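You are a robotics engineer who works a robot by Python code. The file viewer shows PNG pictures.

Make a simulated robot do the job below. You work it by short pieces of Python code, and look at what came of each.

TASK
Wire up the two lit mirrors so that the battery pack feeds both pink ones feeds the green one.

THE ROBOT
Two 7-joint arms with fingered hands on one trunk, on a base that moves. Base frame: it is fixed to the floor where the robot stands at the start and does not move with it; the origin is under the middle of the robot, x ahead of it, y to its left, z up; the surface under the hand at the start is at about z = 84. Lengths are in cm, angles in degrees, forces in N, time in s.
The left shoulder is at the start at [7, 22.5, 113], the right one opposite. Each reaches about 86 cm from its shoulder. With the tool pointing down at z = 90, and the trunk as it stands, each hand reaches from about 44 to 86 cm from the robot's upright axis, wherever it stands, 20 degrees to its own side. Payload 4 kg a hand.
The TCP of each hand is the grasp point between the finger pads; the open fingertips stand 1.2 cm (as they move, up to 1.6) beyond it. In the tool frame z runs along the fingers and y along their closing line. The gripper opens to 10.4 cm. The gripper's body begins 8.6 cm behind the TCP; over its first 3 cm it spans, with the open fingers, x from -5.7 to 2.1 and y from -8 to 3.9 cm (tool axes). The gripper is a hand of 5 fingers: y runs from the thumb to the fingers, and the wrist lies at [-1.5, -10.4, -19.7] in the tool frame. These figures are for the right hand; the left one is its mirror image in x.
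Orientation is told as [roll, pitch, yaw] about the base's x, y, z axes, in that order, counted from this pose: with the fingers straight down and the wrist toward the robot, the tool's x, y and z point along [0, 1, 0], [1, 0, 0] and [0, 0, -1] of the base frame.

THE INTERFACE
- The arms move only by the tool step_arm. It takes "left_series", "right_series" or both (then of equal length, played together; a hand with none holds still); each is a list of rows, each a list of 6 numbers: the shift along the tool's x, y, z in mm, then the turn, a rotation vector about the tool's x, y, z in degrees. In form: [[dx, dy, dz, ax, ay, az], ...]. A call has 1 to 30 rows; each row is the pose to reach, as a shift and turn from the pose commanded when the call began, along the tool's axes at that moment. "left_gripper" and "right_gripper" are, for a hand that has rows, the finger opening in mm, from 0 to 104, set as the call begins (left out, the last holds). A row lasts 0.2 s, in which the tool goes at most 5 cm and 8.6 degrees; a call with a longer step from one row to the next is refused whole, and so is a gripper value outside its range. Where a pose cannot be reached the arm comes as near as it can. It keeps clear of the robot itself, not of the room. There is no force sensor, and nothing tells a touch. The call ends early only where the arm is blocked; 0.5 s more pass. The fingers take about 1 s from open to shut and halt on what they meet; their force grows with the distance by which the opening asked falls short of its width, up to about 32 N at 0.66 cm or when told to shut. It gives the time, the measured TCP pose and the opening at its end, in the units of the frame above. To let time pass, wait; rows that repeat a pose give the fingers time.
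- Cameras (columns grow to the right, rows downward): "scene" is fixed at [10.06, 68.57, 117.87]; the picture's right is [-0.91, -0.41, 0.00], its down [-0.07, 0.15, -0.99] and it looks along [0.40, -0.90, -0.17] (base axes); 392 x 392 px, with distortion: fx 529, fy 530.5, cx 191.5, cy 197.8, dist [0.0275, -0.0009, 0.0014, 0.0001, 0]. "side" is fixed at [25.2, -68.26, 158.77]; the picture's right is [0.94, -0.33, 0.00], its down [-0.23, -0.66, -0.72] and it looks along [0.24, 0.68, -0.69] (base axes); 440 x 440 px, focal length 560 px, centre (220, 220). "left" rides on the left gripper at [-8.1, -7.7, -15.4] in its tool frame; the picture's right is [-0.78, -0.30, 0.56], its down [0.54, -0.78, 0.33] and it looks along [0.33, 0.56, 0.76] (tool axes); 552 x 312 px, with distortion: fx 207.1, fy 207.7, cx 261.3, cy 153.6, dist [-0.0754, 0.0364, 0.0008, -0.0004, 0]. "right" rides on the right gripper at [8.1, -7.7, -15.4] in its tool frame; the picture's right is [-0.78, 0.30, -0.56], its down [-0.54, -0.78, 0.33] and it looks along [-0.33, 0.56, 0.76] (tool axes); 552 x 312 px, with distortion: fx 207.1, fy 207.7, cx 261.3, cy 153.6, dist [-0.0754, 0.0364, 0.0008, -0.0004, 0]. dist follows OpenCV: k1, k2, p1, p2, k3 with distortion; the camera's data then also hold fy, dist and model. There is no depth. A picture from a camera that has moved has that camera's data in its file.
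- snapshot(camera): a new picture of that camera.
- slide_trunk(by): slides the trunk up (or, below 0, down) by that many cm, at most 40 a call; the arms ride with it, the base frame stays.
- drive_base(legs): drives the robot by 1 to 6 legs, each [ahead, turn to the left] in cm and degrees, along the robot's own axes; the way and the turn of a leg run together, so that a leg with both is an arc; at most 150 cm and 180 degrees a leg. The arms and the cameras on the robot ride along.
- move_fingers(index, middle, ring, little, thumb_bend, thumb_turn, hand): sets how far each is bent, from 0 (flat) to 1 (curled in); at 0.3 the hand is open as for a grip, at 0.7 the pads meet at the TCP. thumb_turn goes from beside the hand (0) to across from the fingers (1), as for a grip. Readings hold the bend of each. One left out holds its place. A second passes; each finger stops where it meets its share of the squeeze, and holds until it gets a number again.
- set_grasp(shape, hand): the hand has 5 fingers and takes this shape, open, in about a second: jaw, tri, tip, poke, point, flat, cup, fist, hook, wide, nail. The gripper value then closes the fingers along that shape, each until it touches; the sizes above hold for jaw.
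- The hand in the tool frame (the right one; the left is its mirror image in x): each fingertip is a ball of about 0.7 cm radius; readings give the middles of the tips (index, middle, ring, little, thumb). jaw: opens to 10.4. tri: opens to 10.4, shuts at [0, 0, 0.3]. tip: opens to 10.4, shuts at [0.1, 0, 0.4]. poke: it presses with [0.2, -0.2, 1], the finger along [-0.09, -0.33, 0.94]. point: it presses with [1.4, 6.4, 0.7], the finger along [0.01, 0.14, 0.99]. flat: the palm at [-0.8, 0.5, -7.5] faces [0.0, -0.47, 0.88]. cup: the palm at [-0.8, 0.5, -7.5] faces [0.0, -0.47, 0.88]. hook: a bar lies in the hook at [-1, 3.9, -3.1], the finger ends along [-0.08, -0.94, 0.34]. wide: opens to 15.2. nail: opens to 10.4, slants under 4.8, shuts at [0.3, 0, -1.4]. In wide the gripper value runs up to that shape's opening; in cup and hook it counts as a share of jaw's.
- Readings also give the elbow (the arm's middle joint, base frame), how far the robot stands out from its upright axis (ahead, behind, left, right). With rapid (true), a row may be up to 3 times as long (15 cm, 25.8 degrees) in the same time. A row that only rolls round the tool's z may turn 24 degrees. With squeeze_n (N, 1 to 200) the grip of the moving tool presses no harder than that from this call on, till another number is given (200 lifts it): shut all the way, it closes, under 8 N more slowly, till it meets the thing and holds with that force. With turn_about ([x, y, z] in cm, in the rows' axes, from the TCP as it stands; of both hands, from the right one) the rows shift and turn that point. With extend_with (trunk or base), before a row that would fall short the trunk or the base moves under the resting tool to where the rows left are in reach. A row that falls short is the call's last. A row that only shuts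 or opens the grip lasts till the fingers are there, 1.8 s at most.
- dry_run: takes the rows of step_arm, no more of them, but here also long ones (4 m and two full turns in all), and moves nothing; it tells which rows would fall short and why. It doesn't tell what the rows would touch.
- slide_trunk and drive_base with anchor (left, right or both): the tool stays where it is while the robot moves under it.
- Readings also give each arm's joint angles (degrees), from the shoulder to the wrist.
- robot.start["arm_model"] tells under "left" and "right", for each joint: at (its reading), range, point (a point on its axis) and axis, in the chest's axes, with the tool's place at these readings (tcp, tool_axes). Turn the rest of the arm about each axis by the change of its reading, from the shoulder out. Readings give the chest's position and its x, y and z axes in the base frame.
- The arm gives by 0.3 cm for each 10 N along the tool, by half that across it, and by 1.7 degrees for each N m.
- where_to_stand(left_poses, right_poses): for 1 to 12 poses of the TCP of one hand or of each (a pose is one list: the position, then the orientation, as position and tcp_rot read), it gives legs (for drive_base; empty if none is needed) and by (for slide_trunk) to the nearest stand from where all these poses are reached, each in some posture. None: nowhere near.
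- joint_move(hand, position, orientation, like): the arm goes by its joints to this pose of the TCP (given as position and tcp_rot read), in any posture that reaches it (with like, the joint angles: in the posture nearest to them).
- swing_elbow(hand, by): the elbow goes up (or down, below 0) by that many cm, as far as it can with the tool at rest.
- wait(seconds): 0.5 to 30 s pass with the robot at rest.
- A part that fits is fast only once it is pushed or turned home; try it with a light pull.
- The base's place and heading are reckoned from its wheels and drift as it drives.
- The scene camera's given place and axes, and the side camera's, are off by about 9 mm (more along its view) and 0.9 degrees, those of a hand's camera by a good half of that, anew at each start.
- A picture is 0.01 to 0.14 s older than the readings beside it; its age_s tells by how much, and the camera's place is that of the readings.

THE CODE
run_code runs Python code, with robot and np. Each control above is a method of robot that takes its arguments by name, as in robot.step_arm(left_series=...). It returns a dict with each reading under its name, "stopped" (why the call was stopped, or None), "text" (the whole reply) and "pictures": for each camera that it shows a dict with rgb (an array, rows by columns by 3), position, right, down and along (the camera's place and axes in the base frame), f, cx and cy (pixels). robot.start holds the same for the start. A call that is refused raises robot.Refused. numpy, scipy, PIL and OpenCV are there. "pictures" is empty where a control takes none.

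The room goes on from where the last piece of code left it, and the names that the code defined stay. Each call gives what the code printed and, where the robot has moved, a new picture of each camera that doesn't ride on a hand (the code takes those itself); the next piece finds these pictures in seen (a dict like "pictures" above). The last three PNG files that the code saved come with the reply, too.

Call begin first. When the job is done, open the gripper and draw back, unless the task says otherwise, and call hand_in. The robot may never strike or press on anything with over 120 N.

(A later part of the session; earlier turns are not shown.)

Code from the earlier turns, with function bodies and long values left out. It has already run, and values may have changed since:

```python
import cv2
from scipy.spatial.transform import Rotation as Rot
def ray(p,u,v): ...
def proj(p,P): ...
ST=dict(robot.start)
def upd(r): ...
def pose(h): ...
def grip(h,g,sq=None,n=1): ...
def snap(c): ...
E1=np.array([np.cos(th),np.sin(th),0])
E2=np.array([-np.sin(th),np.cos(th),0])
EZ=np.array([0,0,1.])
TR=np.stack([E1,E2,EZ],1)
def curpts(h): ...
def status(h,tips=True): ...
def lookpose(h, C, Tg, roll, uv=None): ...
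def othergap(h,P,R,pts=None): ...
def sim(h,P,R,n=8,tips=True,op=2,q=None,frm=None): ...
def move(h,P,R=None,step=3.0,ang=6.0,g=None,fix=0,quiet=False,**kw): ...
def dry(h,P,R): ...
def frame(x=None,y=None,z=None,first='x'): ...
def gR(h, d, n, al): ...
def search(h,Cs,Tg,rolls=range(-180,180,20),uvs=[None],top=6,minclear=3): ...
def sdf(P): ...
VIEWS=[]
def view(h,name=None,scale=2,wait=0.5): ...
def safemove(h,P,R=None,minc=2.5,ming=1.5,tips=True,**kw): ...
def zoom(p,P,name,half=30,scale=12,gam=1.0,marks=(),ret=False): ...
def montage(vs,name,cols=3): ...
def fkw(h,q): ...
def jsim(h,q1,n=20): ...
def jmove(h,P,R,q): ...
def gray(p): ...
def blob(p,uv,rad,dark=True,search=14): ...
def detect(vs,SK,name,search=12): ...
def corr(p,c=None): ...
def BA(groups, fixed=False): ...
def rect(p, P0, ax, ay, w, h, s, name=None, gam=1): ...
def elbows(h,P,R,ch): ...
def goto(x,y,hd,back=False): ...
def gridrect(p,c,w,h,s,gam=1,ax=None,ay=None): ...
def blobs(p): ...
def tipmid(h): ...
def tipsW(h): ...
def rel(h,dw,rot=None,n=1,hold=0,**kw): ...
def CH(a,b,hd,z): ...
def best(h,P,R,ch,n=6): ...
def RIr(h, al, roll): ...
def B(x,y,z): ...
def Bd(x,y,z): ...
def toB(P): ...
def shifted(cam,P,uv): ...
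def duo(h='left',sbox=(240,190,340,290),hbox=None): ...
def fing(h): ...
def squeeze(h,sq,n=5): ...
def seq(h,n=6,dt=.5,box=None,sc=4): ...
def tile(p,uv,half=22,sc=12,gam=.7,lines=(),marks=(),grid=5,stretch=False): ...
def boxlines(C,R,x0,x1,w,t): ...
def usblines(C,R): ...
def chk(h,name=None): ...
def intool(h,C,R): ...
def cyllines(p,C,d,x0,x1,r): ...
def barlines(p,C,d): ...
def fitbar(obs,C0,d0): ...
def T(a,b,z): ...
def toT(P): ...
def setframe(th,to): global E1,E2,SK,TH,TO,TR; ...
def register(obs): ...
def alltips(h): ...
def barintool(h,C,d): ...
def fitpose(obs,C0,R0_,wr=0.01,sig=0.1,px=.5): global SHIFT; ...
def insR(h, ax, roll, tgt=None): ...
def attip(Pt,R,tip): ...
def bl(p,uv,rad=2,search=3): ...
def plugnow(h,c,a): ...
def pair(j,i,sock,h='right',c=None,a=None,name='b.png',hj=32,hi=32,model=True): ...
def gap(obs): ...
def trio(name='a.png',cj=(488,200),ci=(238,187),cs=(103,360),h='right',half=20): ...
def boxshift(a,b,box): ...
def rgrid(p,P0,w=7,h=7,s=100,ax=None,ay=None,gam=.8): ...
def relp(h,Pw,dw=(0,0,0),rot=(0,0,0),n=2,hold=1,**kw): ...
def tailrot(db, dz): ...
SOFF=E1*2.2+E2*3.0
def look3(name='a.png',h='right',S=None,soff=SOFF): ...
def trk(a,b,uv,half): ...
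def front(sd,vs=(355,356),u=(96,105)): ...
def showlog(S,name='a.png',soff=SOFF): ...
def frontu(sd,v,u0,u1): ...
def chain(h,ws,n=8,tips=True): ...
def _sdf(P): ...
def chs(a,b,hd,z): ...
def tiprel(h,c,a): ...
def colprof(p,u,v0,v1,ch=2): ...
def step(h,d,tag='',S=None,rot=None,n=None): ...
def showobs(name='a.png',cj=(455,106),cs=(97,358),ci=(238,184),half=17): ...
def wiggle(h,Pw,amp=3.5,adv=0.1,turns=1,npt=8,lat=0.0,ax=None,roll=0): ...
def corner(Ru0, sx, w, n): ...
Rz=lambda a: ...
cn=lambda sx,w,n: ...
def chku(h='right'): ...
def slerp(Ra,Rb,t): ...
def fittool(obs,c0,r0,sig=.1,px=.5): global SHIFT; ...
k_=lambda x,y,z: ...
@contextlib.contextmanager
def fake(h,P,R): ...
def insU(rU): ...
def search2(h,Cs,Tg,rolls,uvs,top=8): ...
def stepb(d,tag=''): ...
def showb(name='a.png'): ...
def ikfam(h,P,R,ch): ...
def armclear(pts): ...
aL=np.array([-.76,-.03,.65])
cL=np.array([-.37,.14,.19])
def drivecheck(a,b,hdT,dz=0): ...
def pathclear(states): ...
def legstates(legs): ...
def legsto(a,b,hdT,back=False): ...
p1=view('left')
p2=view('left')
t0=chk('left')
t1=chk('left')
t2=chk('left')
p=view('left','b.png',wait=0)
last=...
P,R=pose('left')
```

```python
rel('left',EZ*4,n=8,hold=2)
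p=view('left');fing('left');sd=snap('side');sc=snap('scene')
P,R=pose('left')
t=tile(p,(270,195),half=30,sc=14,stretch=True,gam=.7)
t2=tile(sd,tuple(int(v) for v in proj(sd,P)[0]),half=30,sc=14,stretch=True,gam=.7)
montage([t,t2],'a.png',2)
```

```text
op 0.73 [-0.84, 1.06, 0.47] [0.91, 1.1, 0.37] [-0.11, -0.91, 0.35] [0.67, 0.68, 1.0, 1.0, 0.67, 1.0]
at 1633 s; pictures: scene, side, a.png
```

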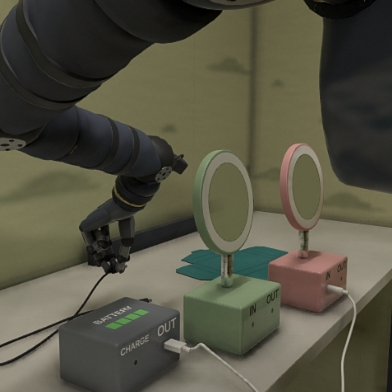

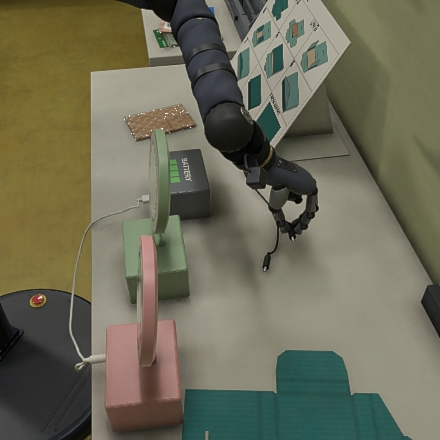

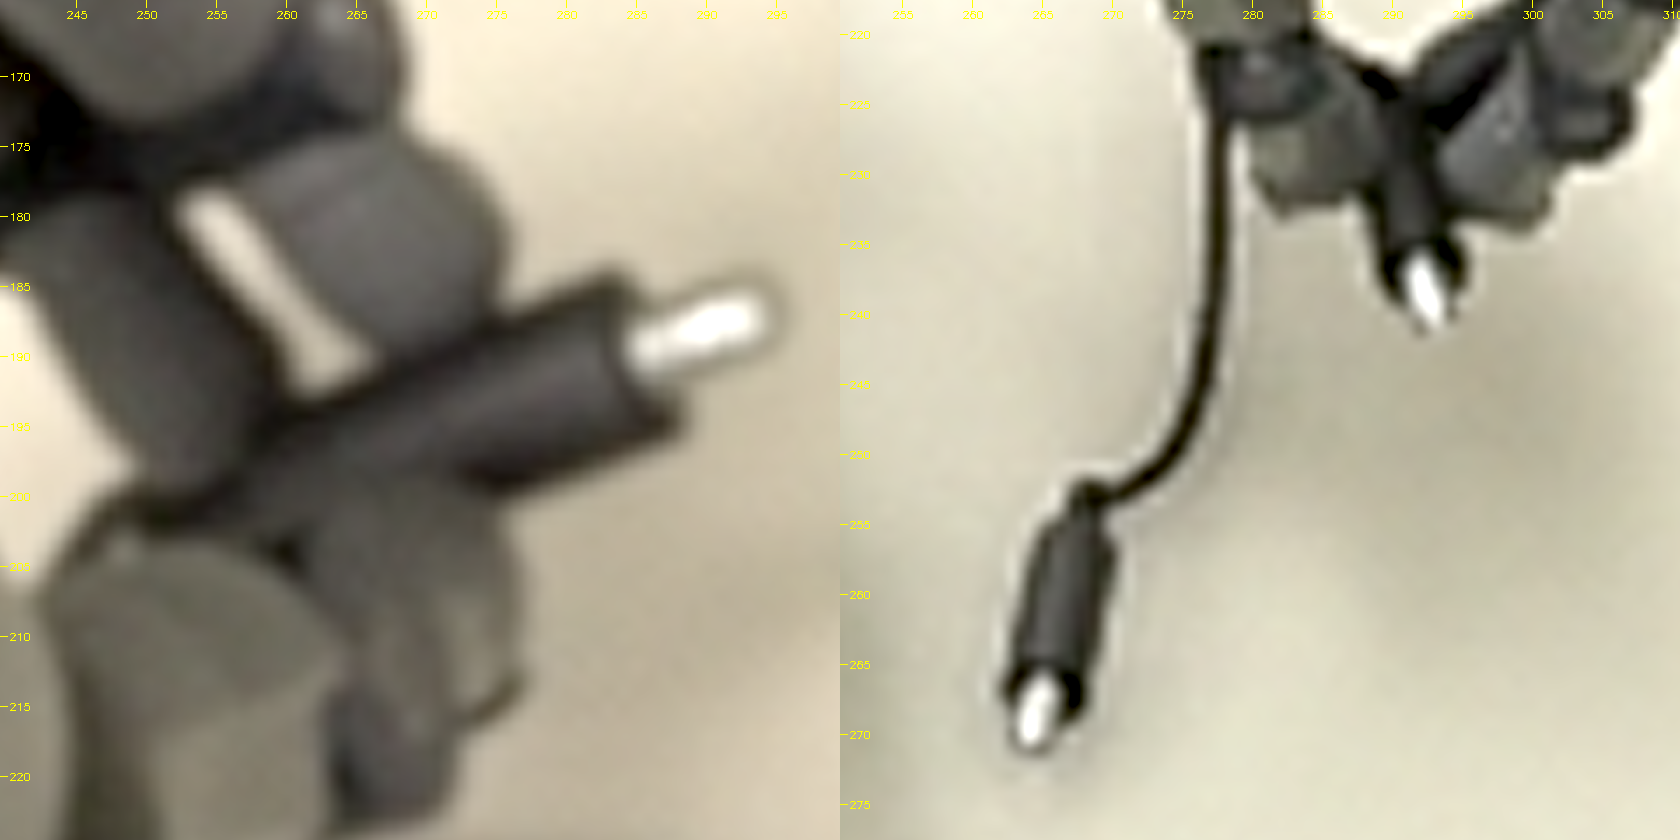

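```python
def toolpt(p,uv,y):
    o,w=ray(corr(p),*uv);o=p['R'].T@(o-p['P']);w=p['R'].T@w;return o+w*(y-o[1])/w[1]
for y in (-.1,0.08,.25):
    A=toolpt(p,(294.6,187.2),y);Bq=toolpt(p,(285,190),y);Cq=toolpt(p,(251,201.5),y)
    d=A-Cq;print(y,A,Bq,Cq,np.linalg.norm(d).round(2),np.degrees(np.arctan2(d[2],-d[0])).round(1))
v=VIEWS[221];
montage([tile(v,(252,195),half=30,sc=12,stretch=True,gam=.7),tile(VIEWS[203],(252,195),half=30,sc=12,stretch=True,gam=.7)],'a.png',2)
```

```text
-0.1 [-2.55 -0.1   1.65] [-1.82 -0.1   1.14] [ 0.87 -0.1  -0.3 ] 3.94 29.8
0.08 [-2.41  0.08  2.07] [-1.66  0.08  1.55] [1.1  0.08 0.06] 4.04 29.8
0.25 [-2.28  0.25  2.46] [-1.52  0.25  1.93] [1.31 0.25 0.41] 4.13 29.8
at 1633 s; pictures: a.png
```

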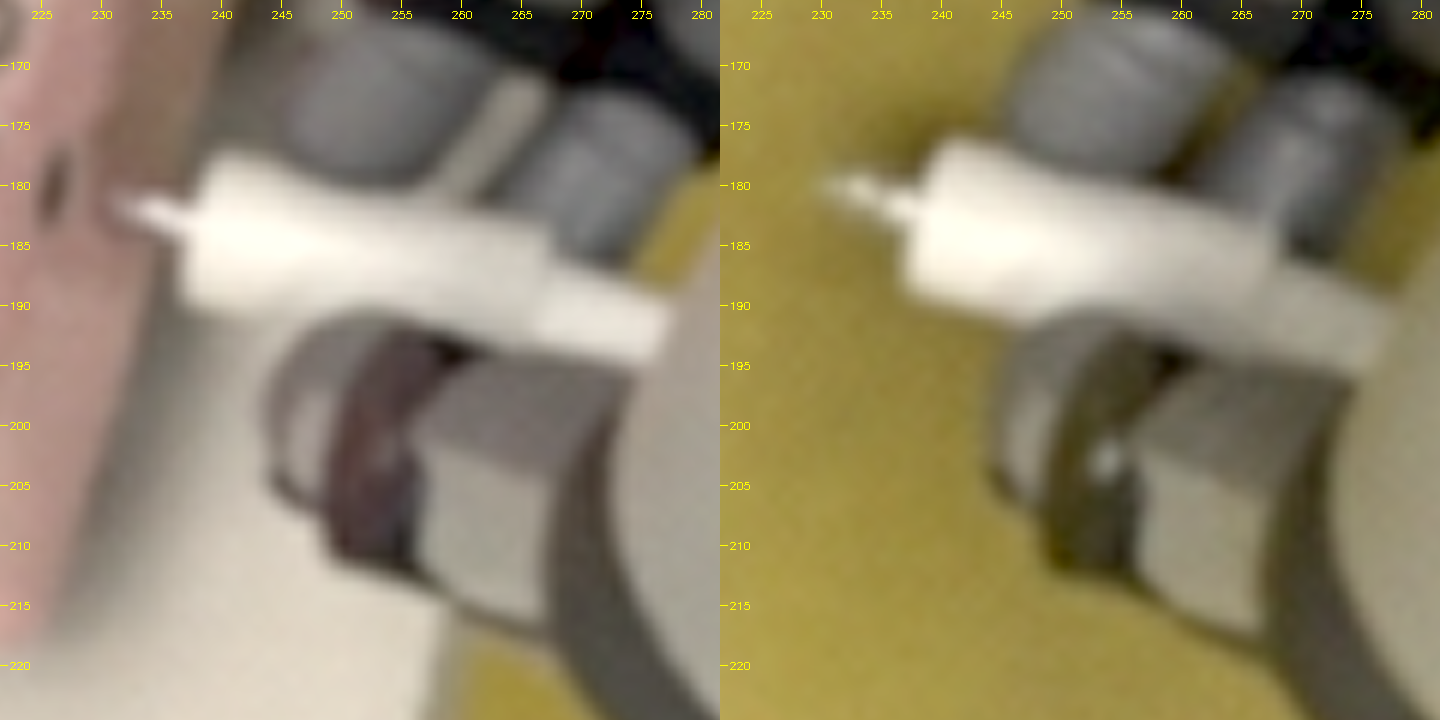

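```python
ts=[chk('left')]
squeeze('left',11,n=5);ts.append(chk('left'))
upd(robot.wait(seconds=10));ts.append(chk('left'))
upd(robot.wait(seconds=20));ts.append(chk('left'))
montage(ts,'a.png',4)
v=VIEWS[221]
for y in (0.0,0.14):
    A=toolpt(v,(230.5,181.5),y);Bq=toolpt(v,(238,183.5),y);Cq=toolpt(v,(276.5,192),y)
    d=A-Cq;print(y,A,Bq,Cq,np.linalg.norm(d).round(2),np.degrees(np.arctan2(d[2],d[0])).round(1))
for q in (v,VIEWS[-1]):
    print([proj(corr(q),q['P']+q['R']@q['tips'][i])[0].round(1) for i in (0,1,4)])
```

```text
op 0.73 [-0.84, 1.06, 0.47] [0.91, 1.1, 0.37] [-0.11, -0.91, 0.35] [0.67, 0.68, 1.0, 1.0, 0.67, 1.0]
op 0.02 [-0.8, 0.33, 0.35] [0.91, 0.14, 0.28] [0.0, -0.42, 0.24] [0.71, 0.71, 0.97, 0.98, 0.7, 1.0]
op 0.02 [-0.8, 0.33, 0.35] [0.75, 0.34, 0.32] [0.0, -0.42, 0.24] [0.71, 0.71, 1.0, 1.0, 0.7, 1.0]
op 0.02 [-0.8, 0.33, 0.35] [0.75, 0.34, 0.32] [0.0, -0.42, 0.24] [0.71, 0.71, 1.0, 1.0, 0.7, 1.0]
0.0 [1.97 0.   1.76] [1.39 0.   1.3 ] [-1.28  0.   -1.19] 4.39 42.1
0.14 [1.87 0.14 2.07] [1.27 0.14 1.6 ] [-1.44  0.14 -0.93] 4.47 42.1
[array([250.3, 174. ]), array([267.3, 184.2]), array([251.7, 198.6])]
[array([269.1, 189.4]), array([255. , 197.5]), array([263.7, 201.3])]
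at 1665 s; pictures: scene, side, a.png
```

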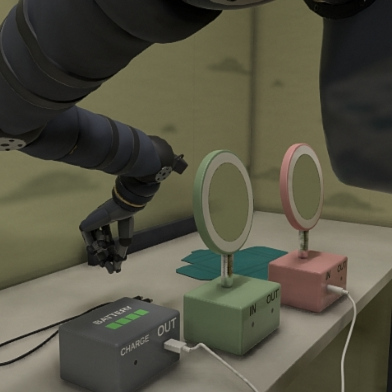

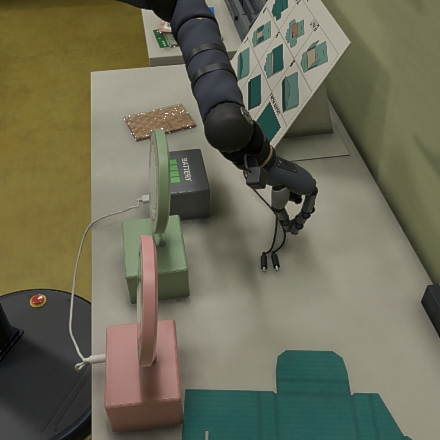

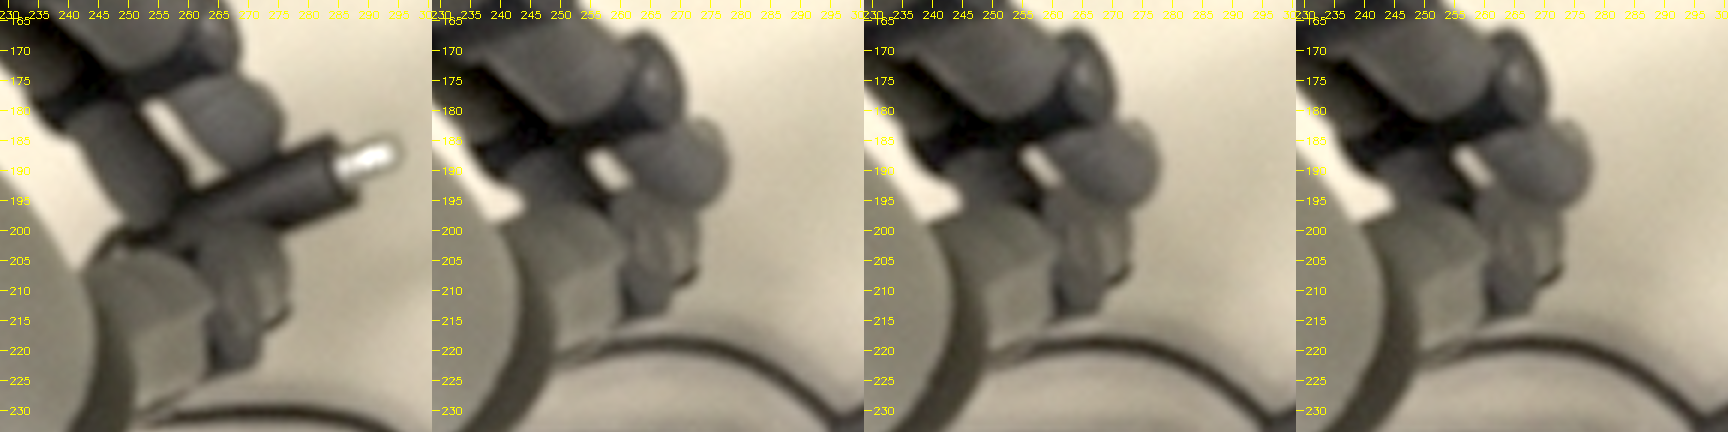

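```python
for i in (198,199,200,201,202):
    v=VIEWS[i];W=v['P']+v['tips']@v['R'].T
    print(i,v['hand'],v['P'].round(2),v['R'][2].round(3),'tip z',W[[0,1,4],2].round(2))
for v in (p1,p2,VIEWS[p2['id']+1],VIEWS[p2['id']+2],VIEWS[p2['id']+3]):
    W=v['P']+v['tips']@v['R'].T
    print(v['id'],v['hand'],v['P'].round(2),v['R'][2].round(3),'tip z',W[[0,1,4],2].round(2))
grip('left',22,8,n=3)
p=view('left','b.png')
```

```text
198 right [22.87 -0.82  1.61] [ 0.09  0.01 -1.  ] tip z [1.27 1.12 1.27]
199 right [22.81 -0.65  1.27] [ 0.09  0.01 -1.  ] tip z [0.93 0.87 0.93]
200 right [22.84 -0.6   1.26] [ 0.09  0.01 -1.  ] tip z [0.94 0.9  0.99]
201 right [22.78 -0.76  1.29] [ 0.09  0.01 -1.  ] tip z [0.94 0.86 0.96]
202 right [22.84 -0.7   3.15] [ 0.09  0.01 -1.  ] tip z [2.8  2.72 3.  ]
335 left [ 55.83 -11.87  85.4 ] [-0.09  0.   -1.  ] tip z [85.06 84.88 85.05]
336 left [ 55.85 -11.85  85.23] [-0.09  0.   -1.  ] tip z [84.89 84.71 84.87]
337 left [ 55.89 -11.7   85.04] [-0.09  0.   -1.  ] tip z [84.87 84.71 84.84]
338 left [ 55.89 -11.69  85.07] [-0.09  0.   -1.  ] tip z [84.71 84.67 84.87]
339 left [ 55.89 -11.71  85.08] [-0.09  0.   -1.  ] tip z [84.72 84.76 84.88]
at 1667 s; pictures: scene, side, b.png
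```

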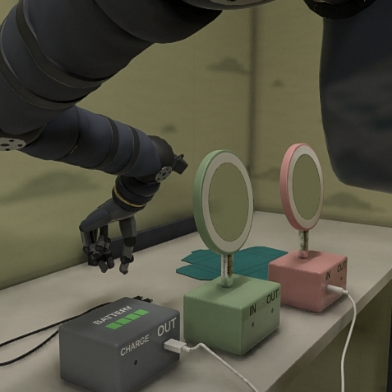

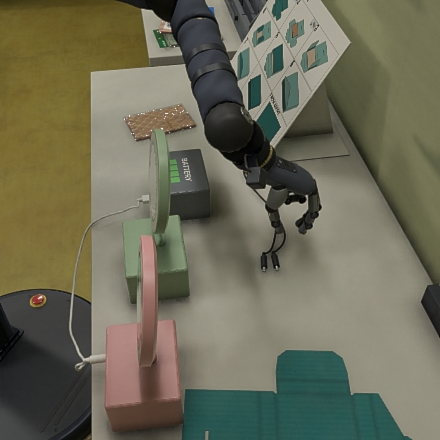

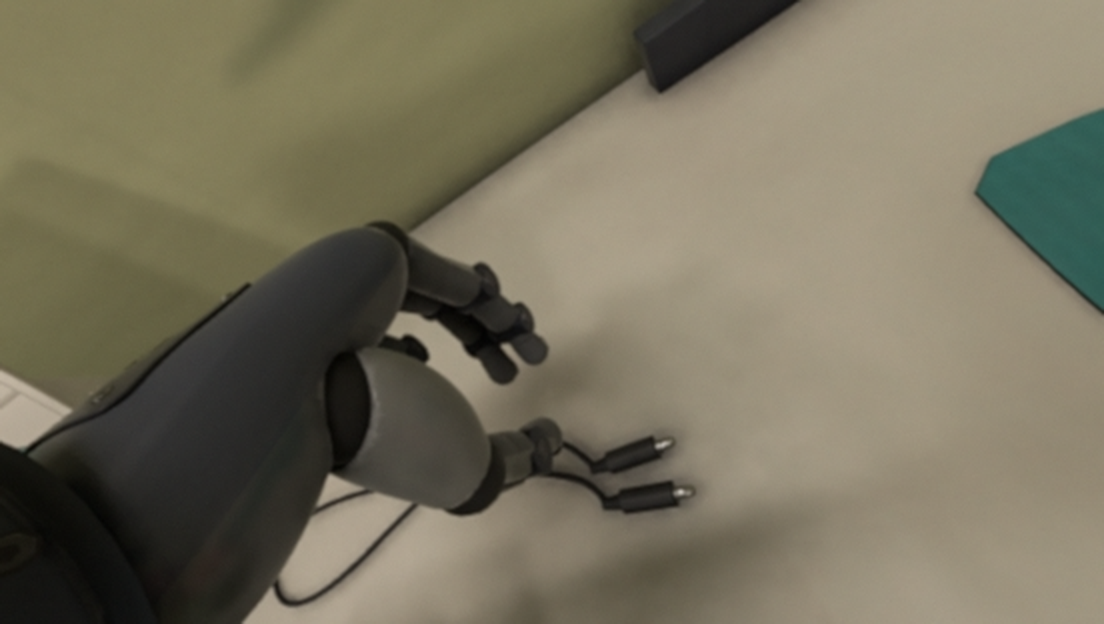

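```python
print(toT(pose('left')[0]))
montage([rgrid(p,T(58,4,84.62),10,10,90),rgrid(snap('side'),T(58,4,84.62)+SOFF*0,20,20,45)],'a.png',2)
def shift(pa,pb,c,half=12):
    f=lambda q:cv2.cvtColor(q['rgb'],cv2.COLOR_RGB2GRAY).astype(np.float32)[c[1]-half:c[1]+half,c[0]-half:c[0]+half]
    W=np.eye(2,3,dtype=np.float32);cc,W=cv2.findTransformECC(f(pa),f(pb),W,cv2.MOTION_TRANSLATION,(3,100,1e-6),None,3);return W[:,2].round(2)
for a,b in [(334,335),(335,336),(336,337),(337,338),(338,339),(339,340),(340,341)]:
    try: print(a,b,shift(VIEWS[a],VIEWS[b],(325,240)),(VIEWS[b]['P']-VIEWS[a]['P']).round(2))
    except Exception as e: print(a,b,'fail')
```

```text
[60.05  3.48 91.  ]
334 335 [-0.43 -2.17] [-0.16  0.04 -0.39]
335 336 [-0.6  -0.17] [ 0.02  0.02 -0.17]
336 337 [0.88 0.06] [ 0.04  0.15 -0.19]
337 338 [ 0.39 -0.05] [0.   0.01 0.03]
338 339 [-0.57  0.25] [ 0.   -0.02  0.01]
339 340 [2.25 0.74] [ 0.05 -0.01  0.49]
340 341 [ 4.89 -0.2 ] [-0.02  0.04  1.37]
at 1667 s; pictures: a.png
```

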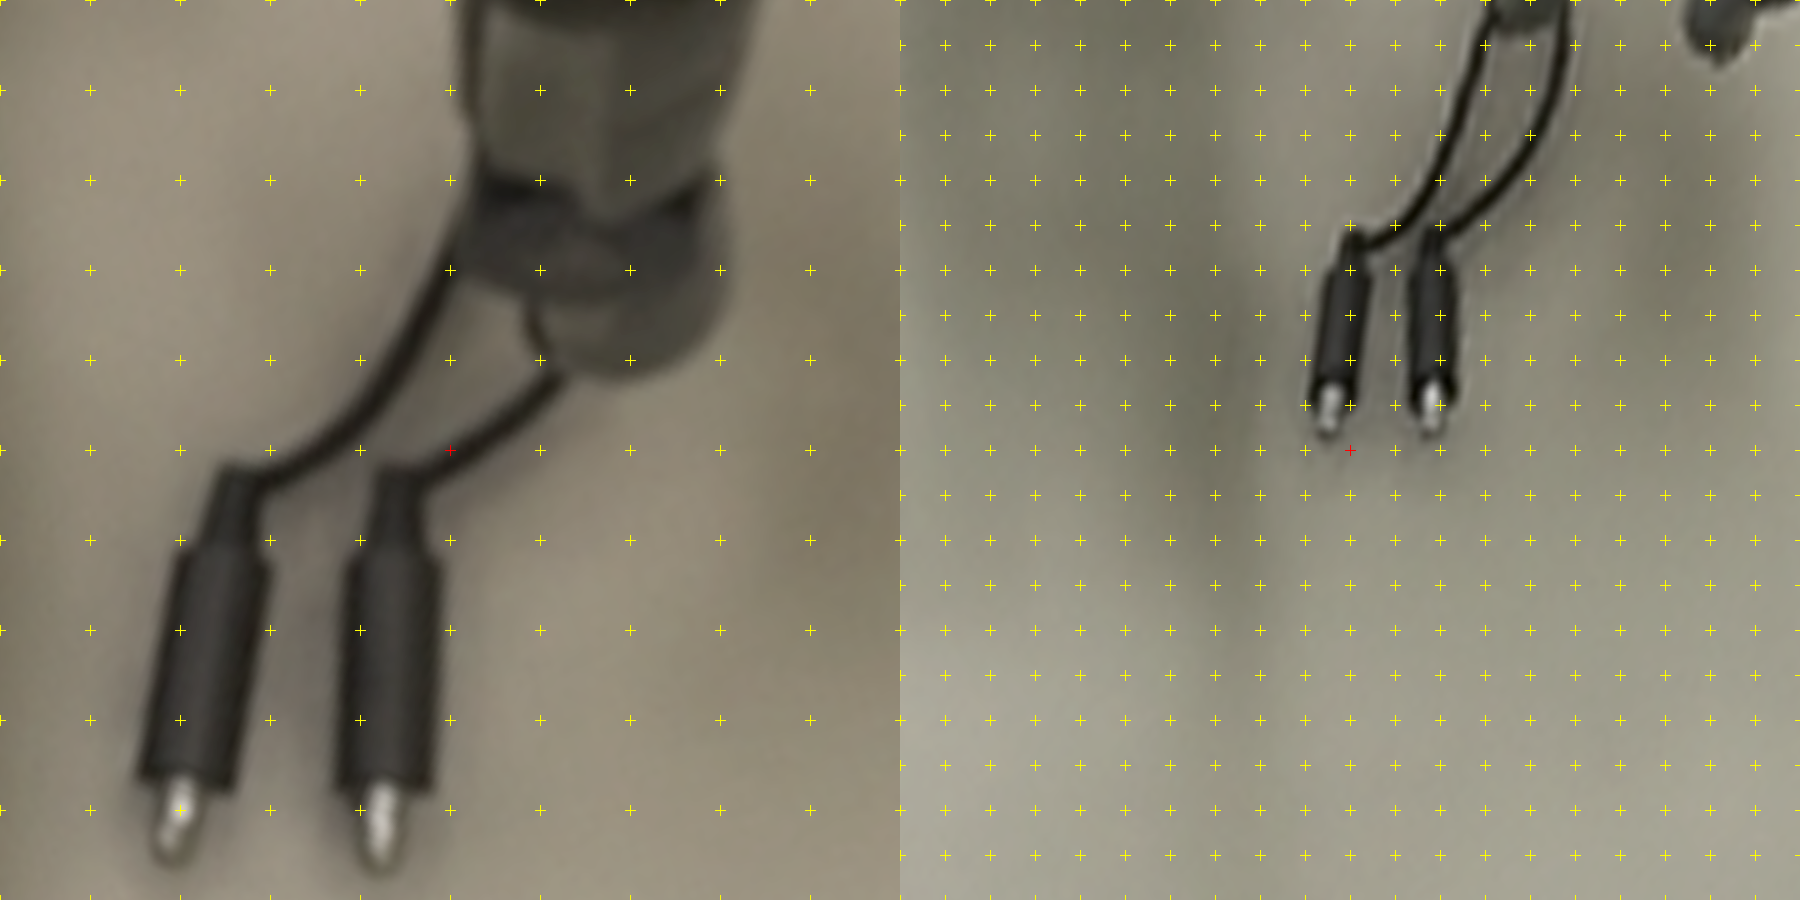

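```python
pA=p
P,R=pose('left');Phome=P.copy();Rhome=R.copy()
safemove('left',P-E1*4+E2*3+EZ*0,R,minc=2.5,step=1.5);pB=view('left');print(armclear(curpts('left')))
safemove('left',P-E1*1-E2*4-EZ*2,R,minc=2.5,step=1.5);pC=view('left');print(armclear(curpts('left')))
montage([rgrid(q,T(56.5,2,84.62),6,7,80) for q in (VIEWS[336],pA,pB,pC)],'a.png',4)
```

```text
moved left err 0.23 0.1
(3.1, 'gdisc', 'fore')
moved left err 0.17 0.7
(4.0, 'gdisc', 'fore')
at 1671 s; pictures: scene, side, a.png
```

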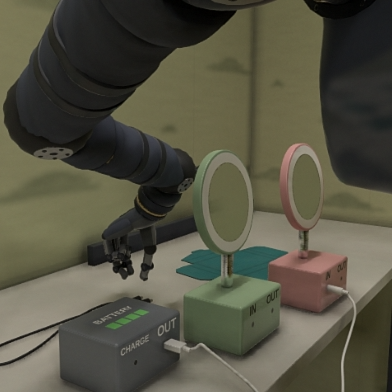

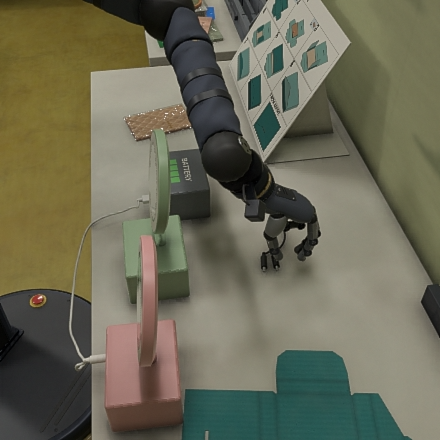

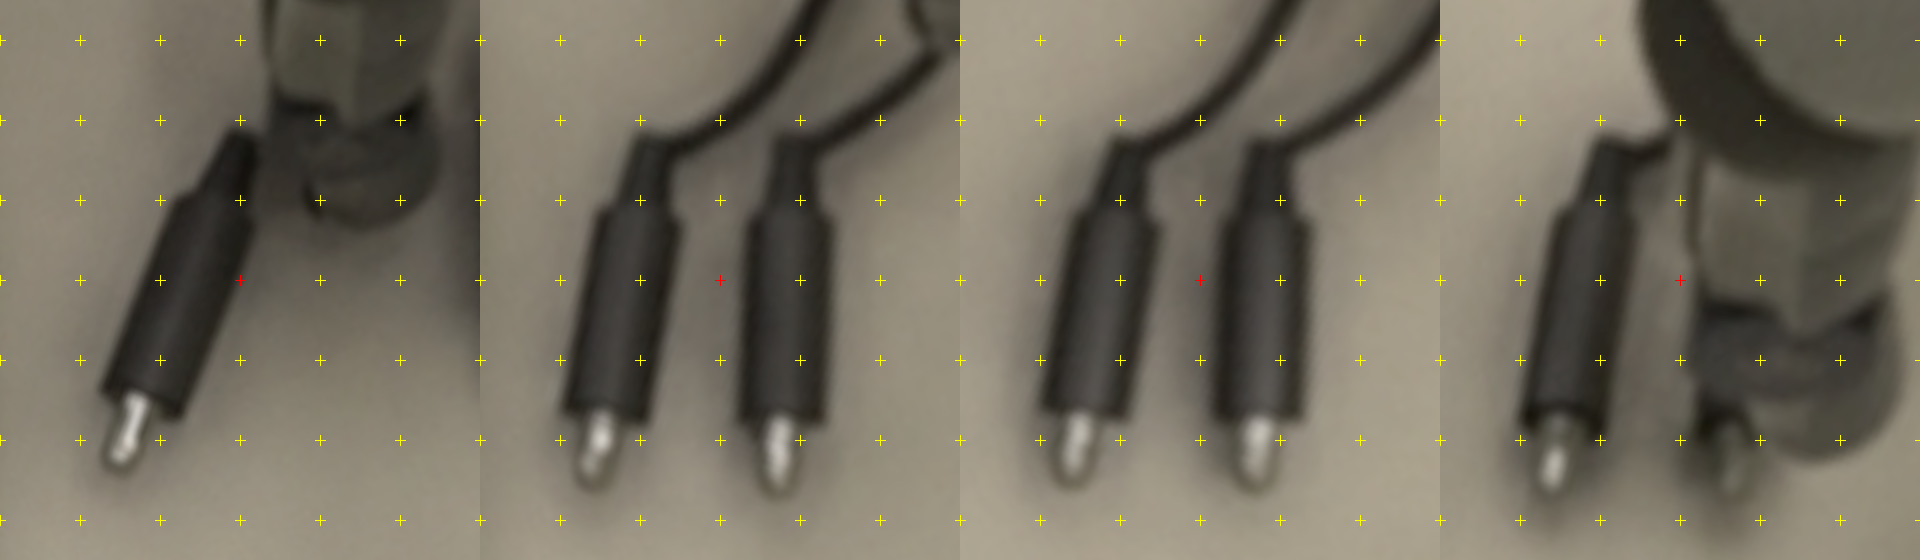

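```python
rel('left',EZ*1.5,n=2)
grip('left',80,8,n=6)
tips=np.array(ST['left_fingertips']);print(tips)
Rp=Rot.from_rotvec(-E2*np.radians(4)).as_matrix()@gR('left',-E2,-EZ,5)
print('rel z',(tips@Rp.T)[:,2].round(2))
Pp=attip(T(56.3,1.7,86.6),Rp,tips[4]);print(toT(Pp))
safemove('left',Pp,Rp,minc=1.0,step=1.5,fix=1)
p=view('left');print(armclear(curpts('left')),toT(p['P']+p['R']@p['tips'][4]))
montage([rgrid(p,T(56.5,2,84.62),8,8,90),rgrid(snap('side'),T(56.5,2,84.62)+SOFF,8,8,90)],'a.png',2)
```

```text
[[-0.89  4.58  0.52]
 [ 0.84  4.72  0.43]
 [ 2.52 -0.69 -5.49]
 [ 3.57 -0.87 -6.28]
 [-0.02 -4.94  0.34]]
rel z [-0.12 -0.17  5.19  5.87 -0.68]
[61.2   1.75 87.28]
moved left err 0.16 0.4
(5.0, 'gdisc', 'fore') [56.42  1.64 86.54]
at 1675 s; pictures: scene, side, a.png
```

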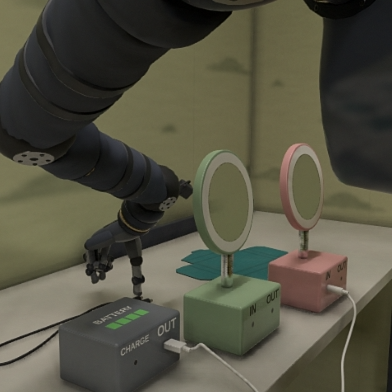

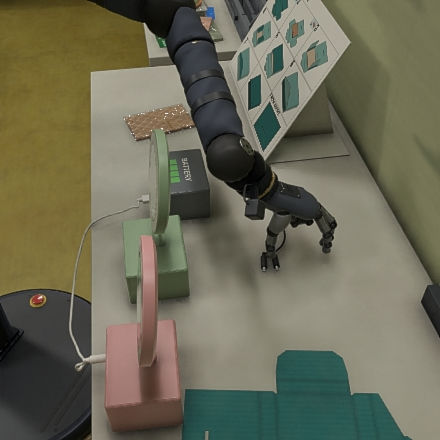

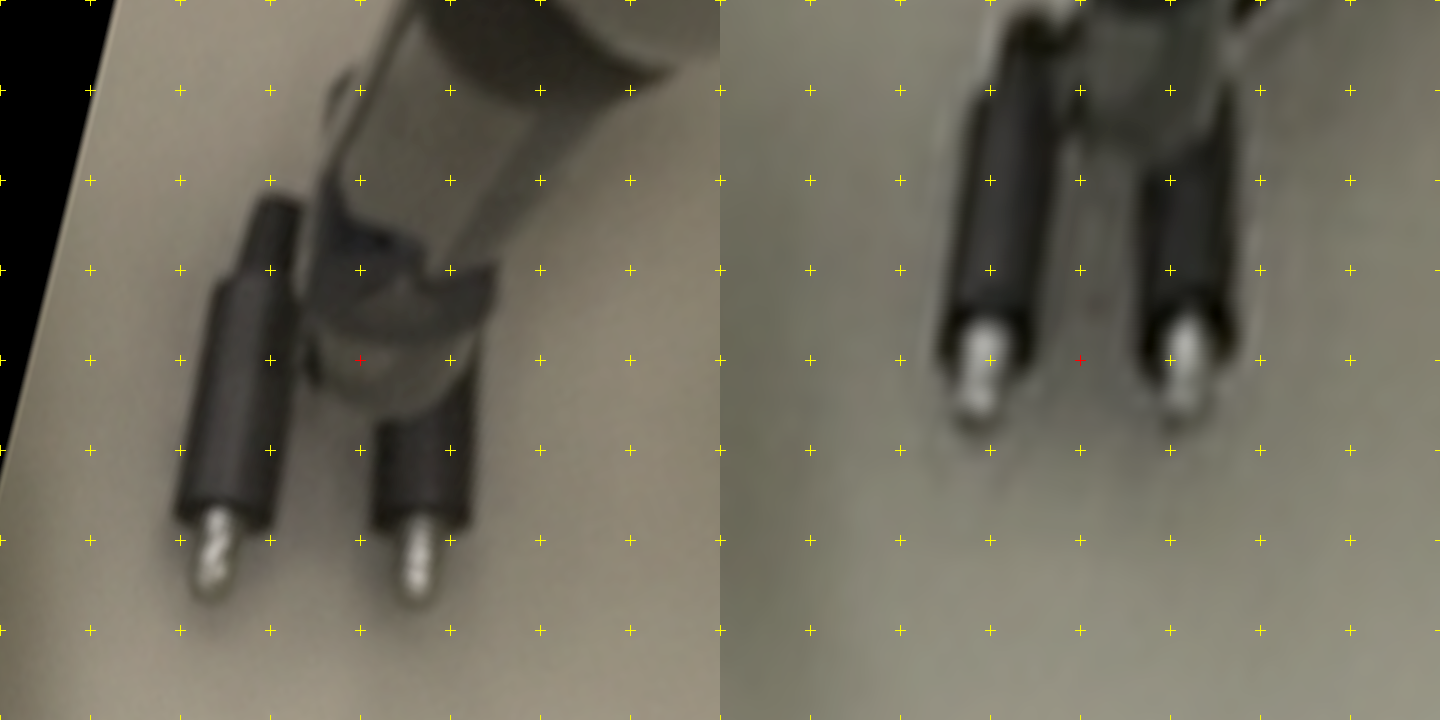

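```python
ts=[]
for d in [(-.08,0,-1.1),(.45,0,-.35),(1.0,0.05,-.05),(1.0,0.05,0)]:
    rel('left',TR@np.array(d),n=4,hold=1);p=view('left',wait=0);print(toT(p['P']+p['R']@p['tips'][4]))
    ts.append(rgrid(p,T(57.5,2,84.62),8,8,55))
montage(ts,'a.png',4)
```

```text
[56.47  1.64 85.52]
[56.87  1.64 85.56]
[57.77  1.74 85.38]
[59.1   1.78 85.08]
at 1681 s; pictures: scene, side, a.png
```

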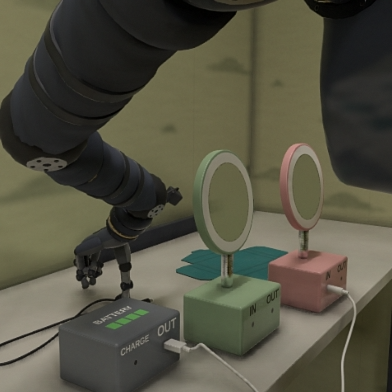

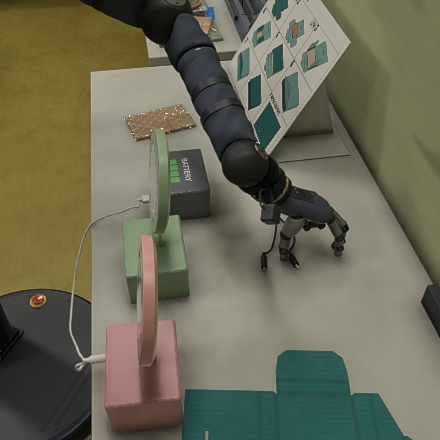

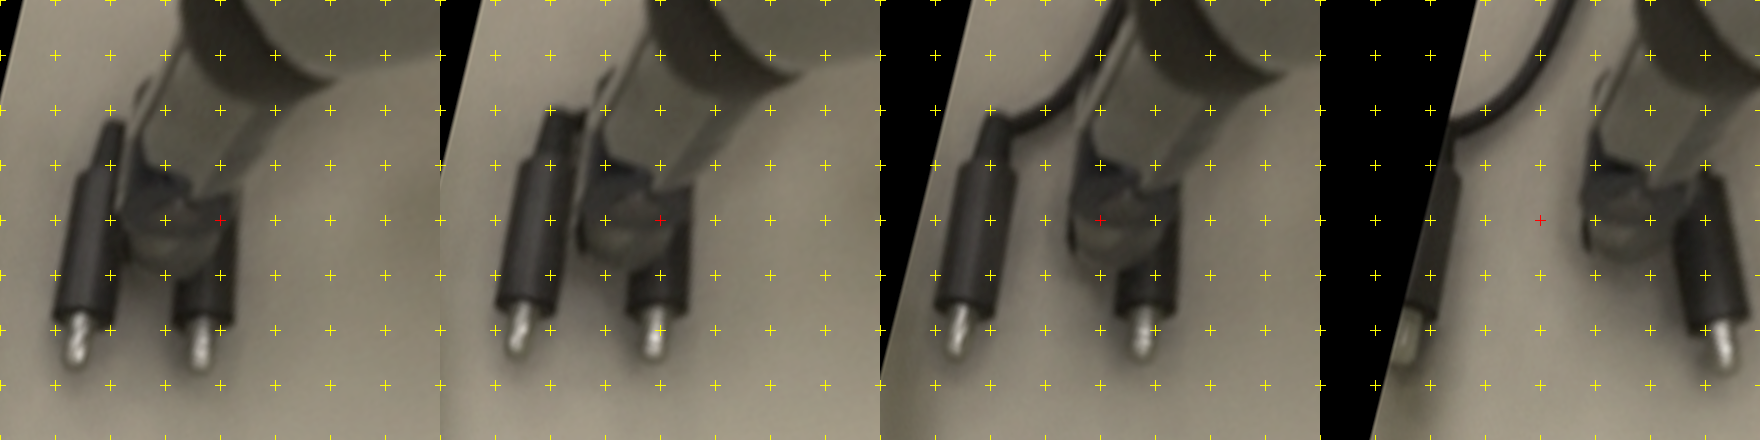

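```python
rel('left',-E1*.3+EZ*.1,n=1);rel('left',EZ*3,n=3)
Rg0=gR('left',-E2+E1*.2,-EZ,5)
grip('left',26,8,n=4)
safemove('left',T(60.4,2.0,88.5),Rg0,minc=1.0,step=1.5,fix=1)
p=view('left');print(armclear(curpts('left')))
montage([rgrid(p,T(60,2,84.6),8,8,54)]+[tile(VIEWS[i],(255,192),half=36,sc=6,stretch=True) for i in (200,201,202)],'a.png',4)
```

```text
moved left err 0.17 0.2
(5.2, 'gdisc', 'fore')
at 1687 s; pictures: scene, side, a.png
```

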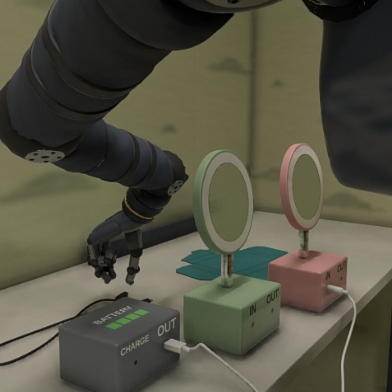

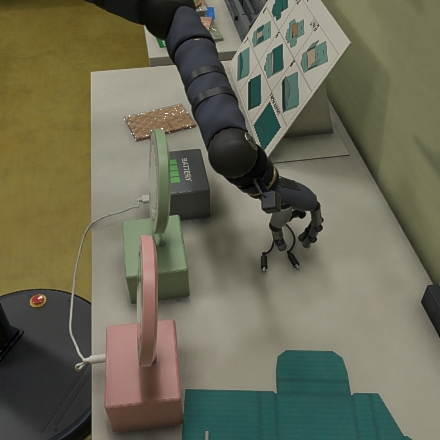

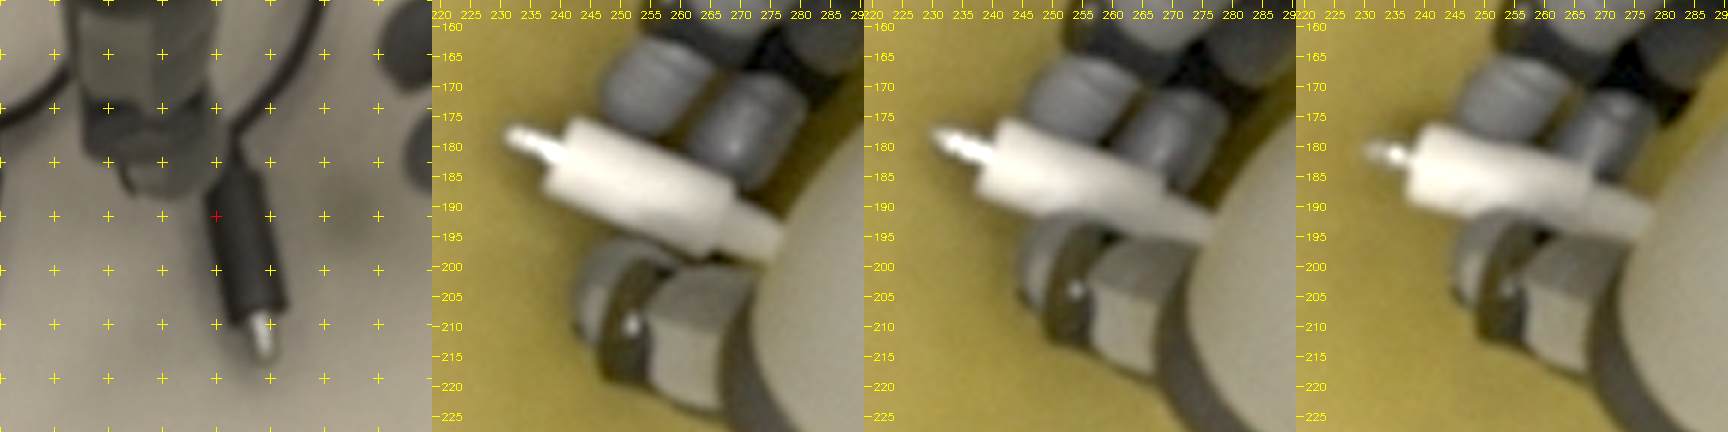

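```python
Cb=T(60.55,1.5,84.6);db=TR@np.array([.17,-.985,0]);db/=np.linalg.norm(db)
RgK=gR('left',db,-EZ,5)
Pg=Cb-db*.42;Pg[2]=85.9
grip('left',22,8,n=2)
safemove('left',Pg,RgK,minc=-1,step=.8,fix=1)
vs=[view('left')]
for k in range(3):
    rel('left',-EZ*.17,n=2,hold=1);vs.append(view('left'))
    print(toT(vs[-1]['P']),trk(vs[-2],vs[-1],(286,186),7))
q=vs[-1];P,R=pose('left')
montage([tile(v,(265,198),half=36,sc=6,stretch=True,lines=barlines(v,Cb,db)) for v in vs],'a.png',4)
print(R.T@(Cb-P))
```

```text
moved left err 0.08 0.3
[60.4   1.86 85.76] [-0.94 -0.24]
[60.52  1.87 85.52] [-0.78 -1.49]
[60.39  1.92 85.32] [-0.42 -0.52]
[-0.38  0.08  0.76]
at 1693 s; pictures: scene, side, a.png
```

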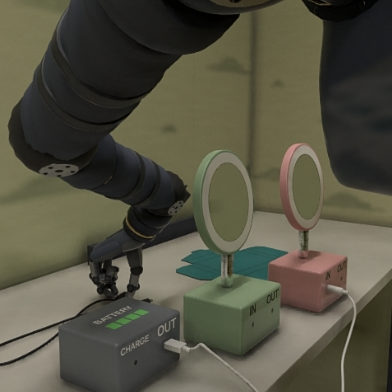

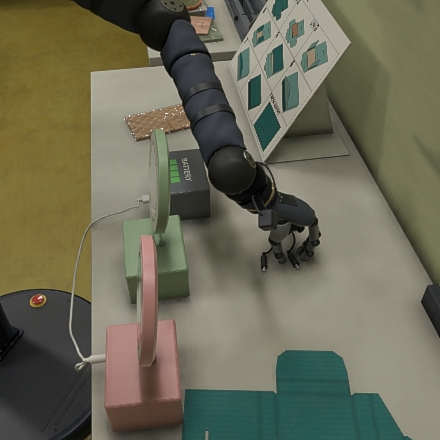

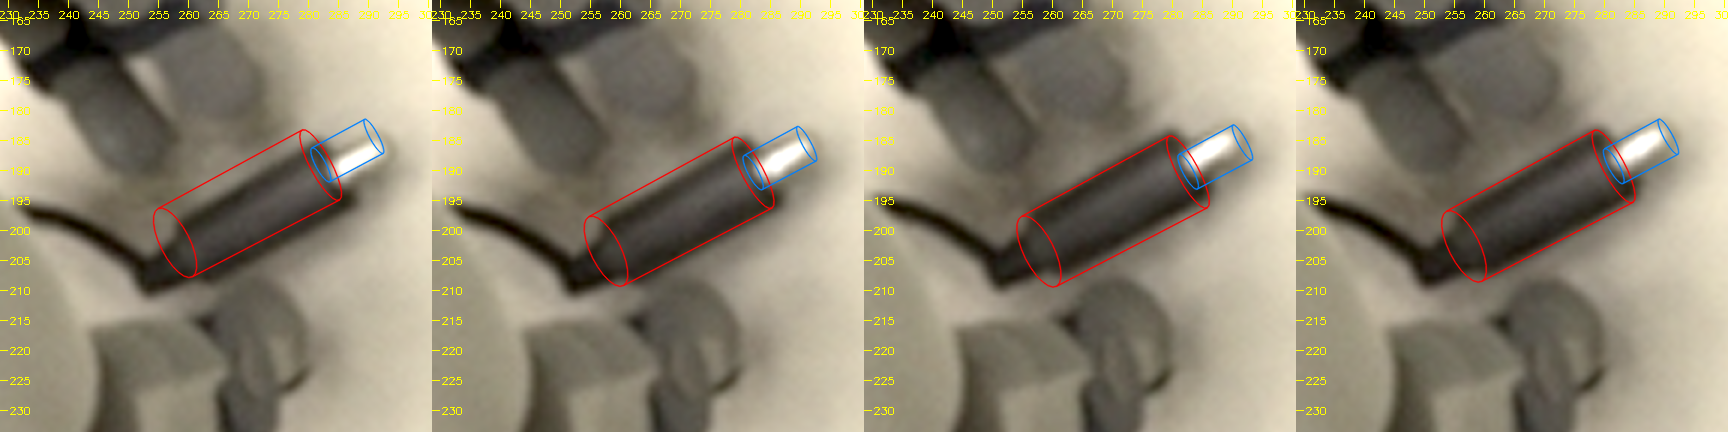

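```python
rel('left',-EZ*.1+db*.06,n=2,hold=1);vs.append(view('left'));print(toT(vs[-1]['P']),trk(vs[-2],vs[-1],(286,186),7))
ts=[chk('left')]
grip('left',16,8,n=2);ts.append(chk('left'))
grip('left',0,8,n=4);upd(robot.wait(seconds=1));ts.append(chk('left'))
squeeze('left',11,n=5);upd(robot.wait(seconds=1));ts.append(chk('left'))
print(toT(pose('left')[0]))
montage(ts,'a.png',4)
```

```text
[60.36  1.95 85.17] [-1.35  0.12]
op 2.23 [-0.92, 1.83, 0.42] [0.98, 1.94, 0.4] [0.08, -1.91, 0.31] [0.61, 0.61, 0.95, 0.96, 0.62, 1.0]
op 1.72 [-0.91, 1.5, 0.4] [0.94, 1.49, 0.33] [-0.03, -1.59, 0.3] [0.64, 0.64, 0.95, 0.96, 0.63, 1.0]
op 0.94 [-0.71, 0.97, 0.48] [0.92, 1.02, 0.31] [-0.01, -1.15, 0.19] [0.68, 0.68, 1.0, 1.0, 0.66, 1.0]
op 0.77 [-0.89, 0.95, 0.38] [0.86, 0.87, 0.31] [0.02, -1.16, 0.21] [0.68, 0.69, 1.0, 1.0, 0.66, 1.0]
[60.37  1.96 85.21]
at 1700 s; pictures: scene, side, a.png
```

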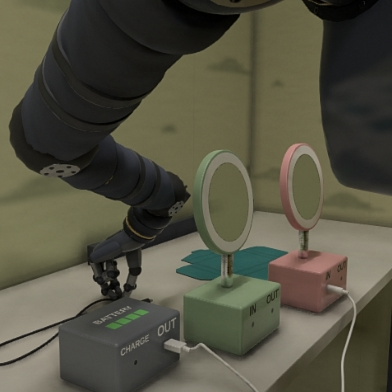

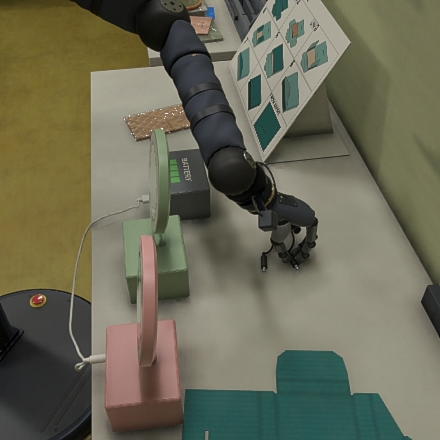

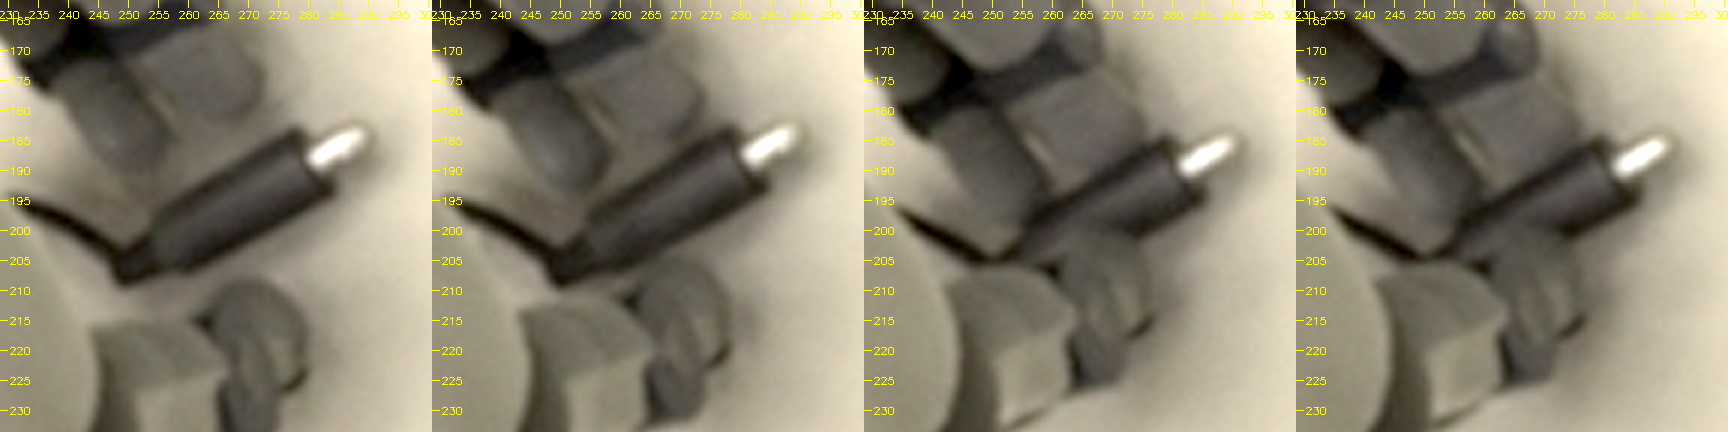

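```python
grip('left',19,8,n=3)
vs=[view('left')];print(toT(vs[-1]['P']))
for k in range(5):
    rel('left',-EZ*.1,n=1,hold=2);vs.append(view('left'));v=vs[-1]
    print(toT(v['P']),'plug',trk(vs[0],v,(280,189),9),'finger',trk(vs[0],v,(262,172),9),'thumb',trk(vs[0],v,(268,218),8),v['tips'][[0,1,4],2],ST['left_tcp_rot'])
montage([tile(v,(265,198),half=36,sc=6,stretch=True) for v in vs],'a.png',3)
```

```text
[60.36  1.95 85.18]
[60.37  1.94 85.14] plug [-0.38  0.09] finger [-0.05  0.03] thumb [ 0.02 -0.11] [0.47 0.28 0.3 ] [-5.0, -0.2, -3.8]
[60.4   1.93 85.13] plug [-0.24  0.18] finger [-0.12  0.14] thumb [0.05 0.13] [0.47 0.27 0.3 ] [-5.0, -0.3, -3.8]
[60.44  1.81 85.19] plug [-0.75 -0.26] finger [-0.07  0.13] thumb [0.05 0.06] [0.47 0.28 0.3 ] [-4.9, -0.4, -3.9]
[60.5   1.81 85.18] plug [0.15 0.54] finger [0.03 0.08] thumb [0.07 0.16] [0.47 0.41 0.3 ] [-5.0, -0.4, -3.8]
[60.47  1.8  85.11] plug [-1.28  0.17] finger [-0.13  0.14] thumb [0.05 0.12] [0.47 0.23 0.3 ] [-5.1, -0.2, -3.8]
at 1709 s; pictures: scene, side, a.png
```

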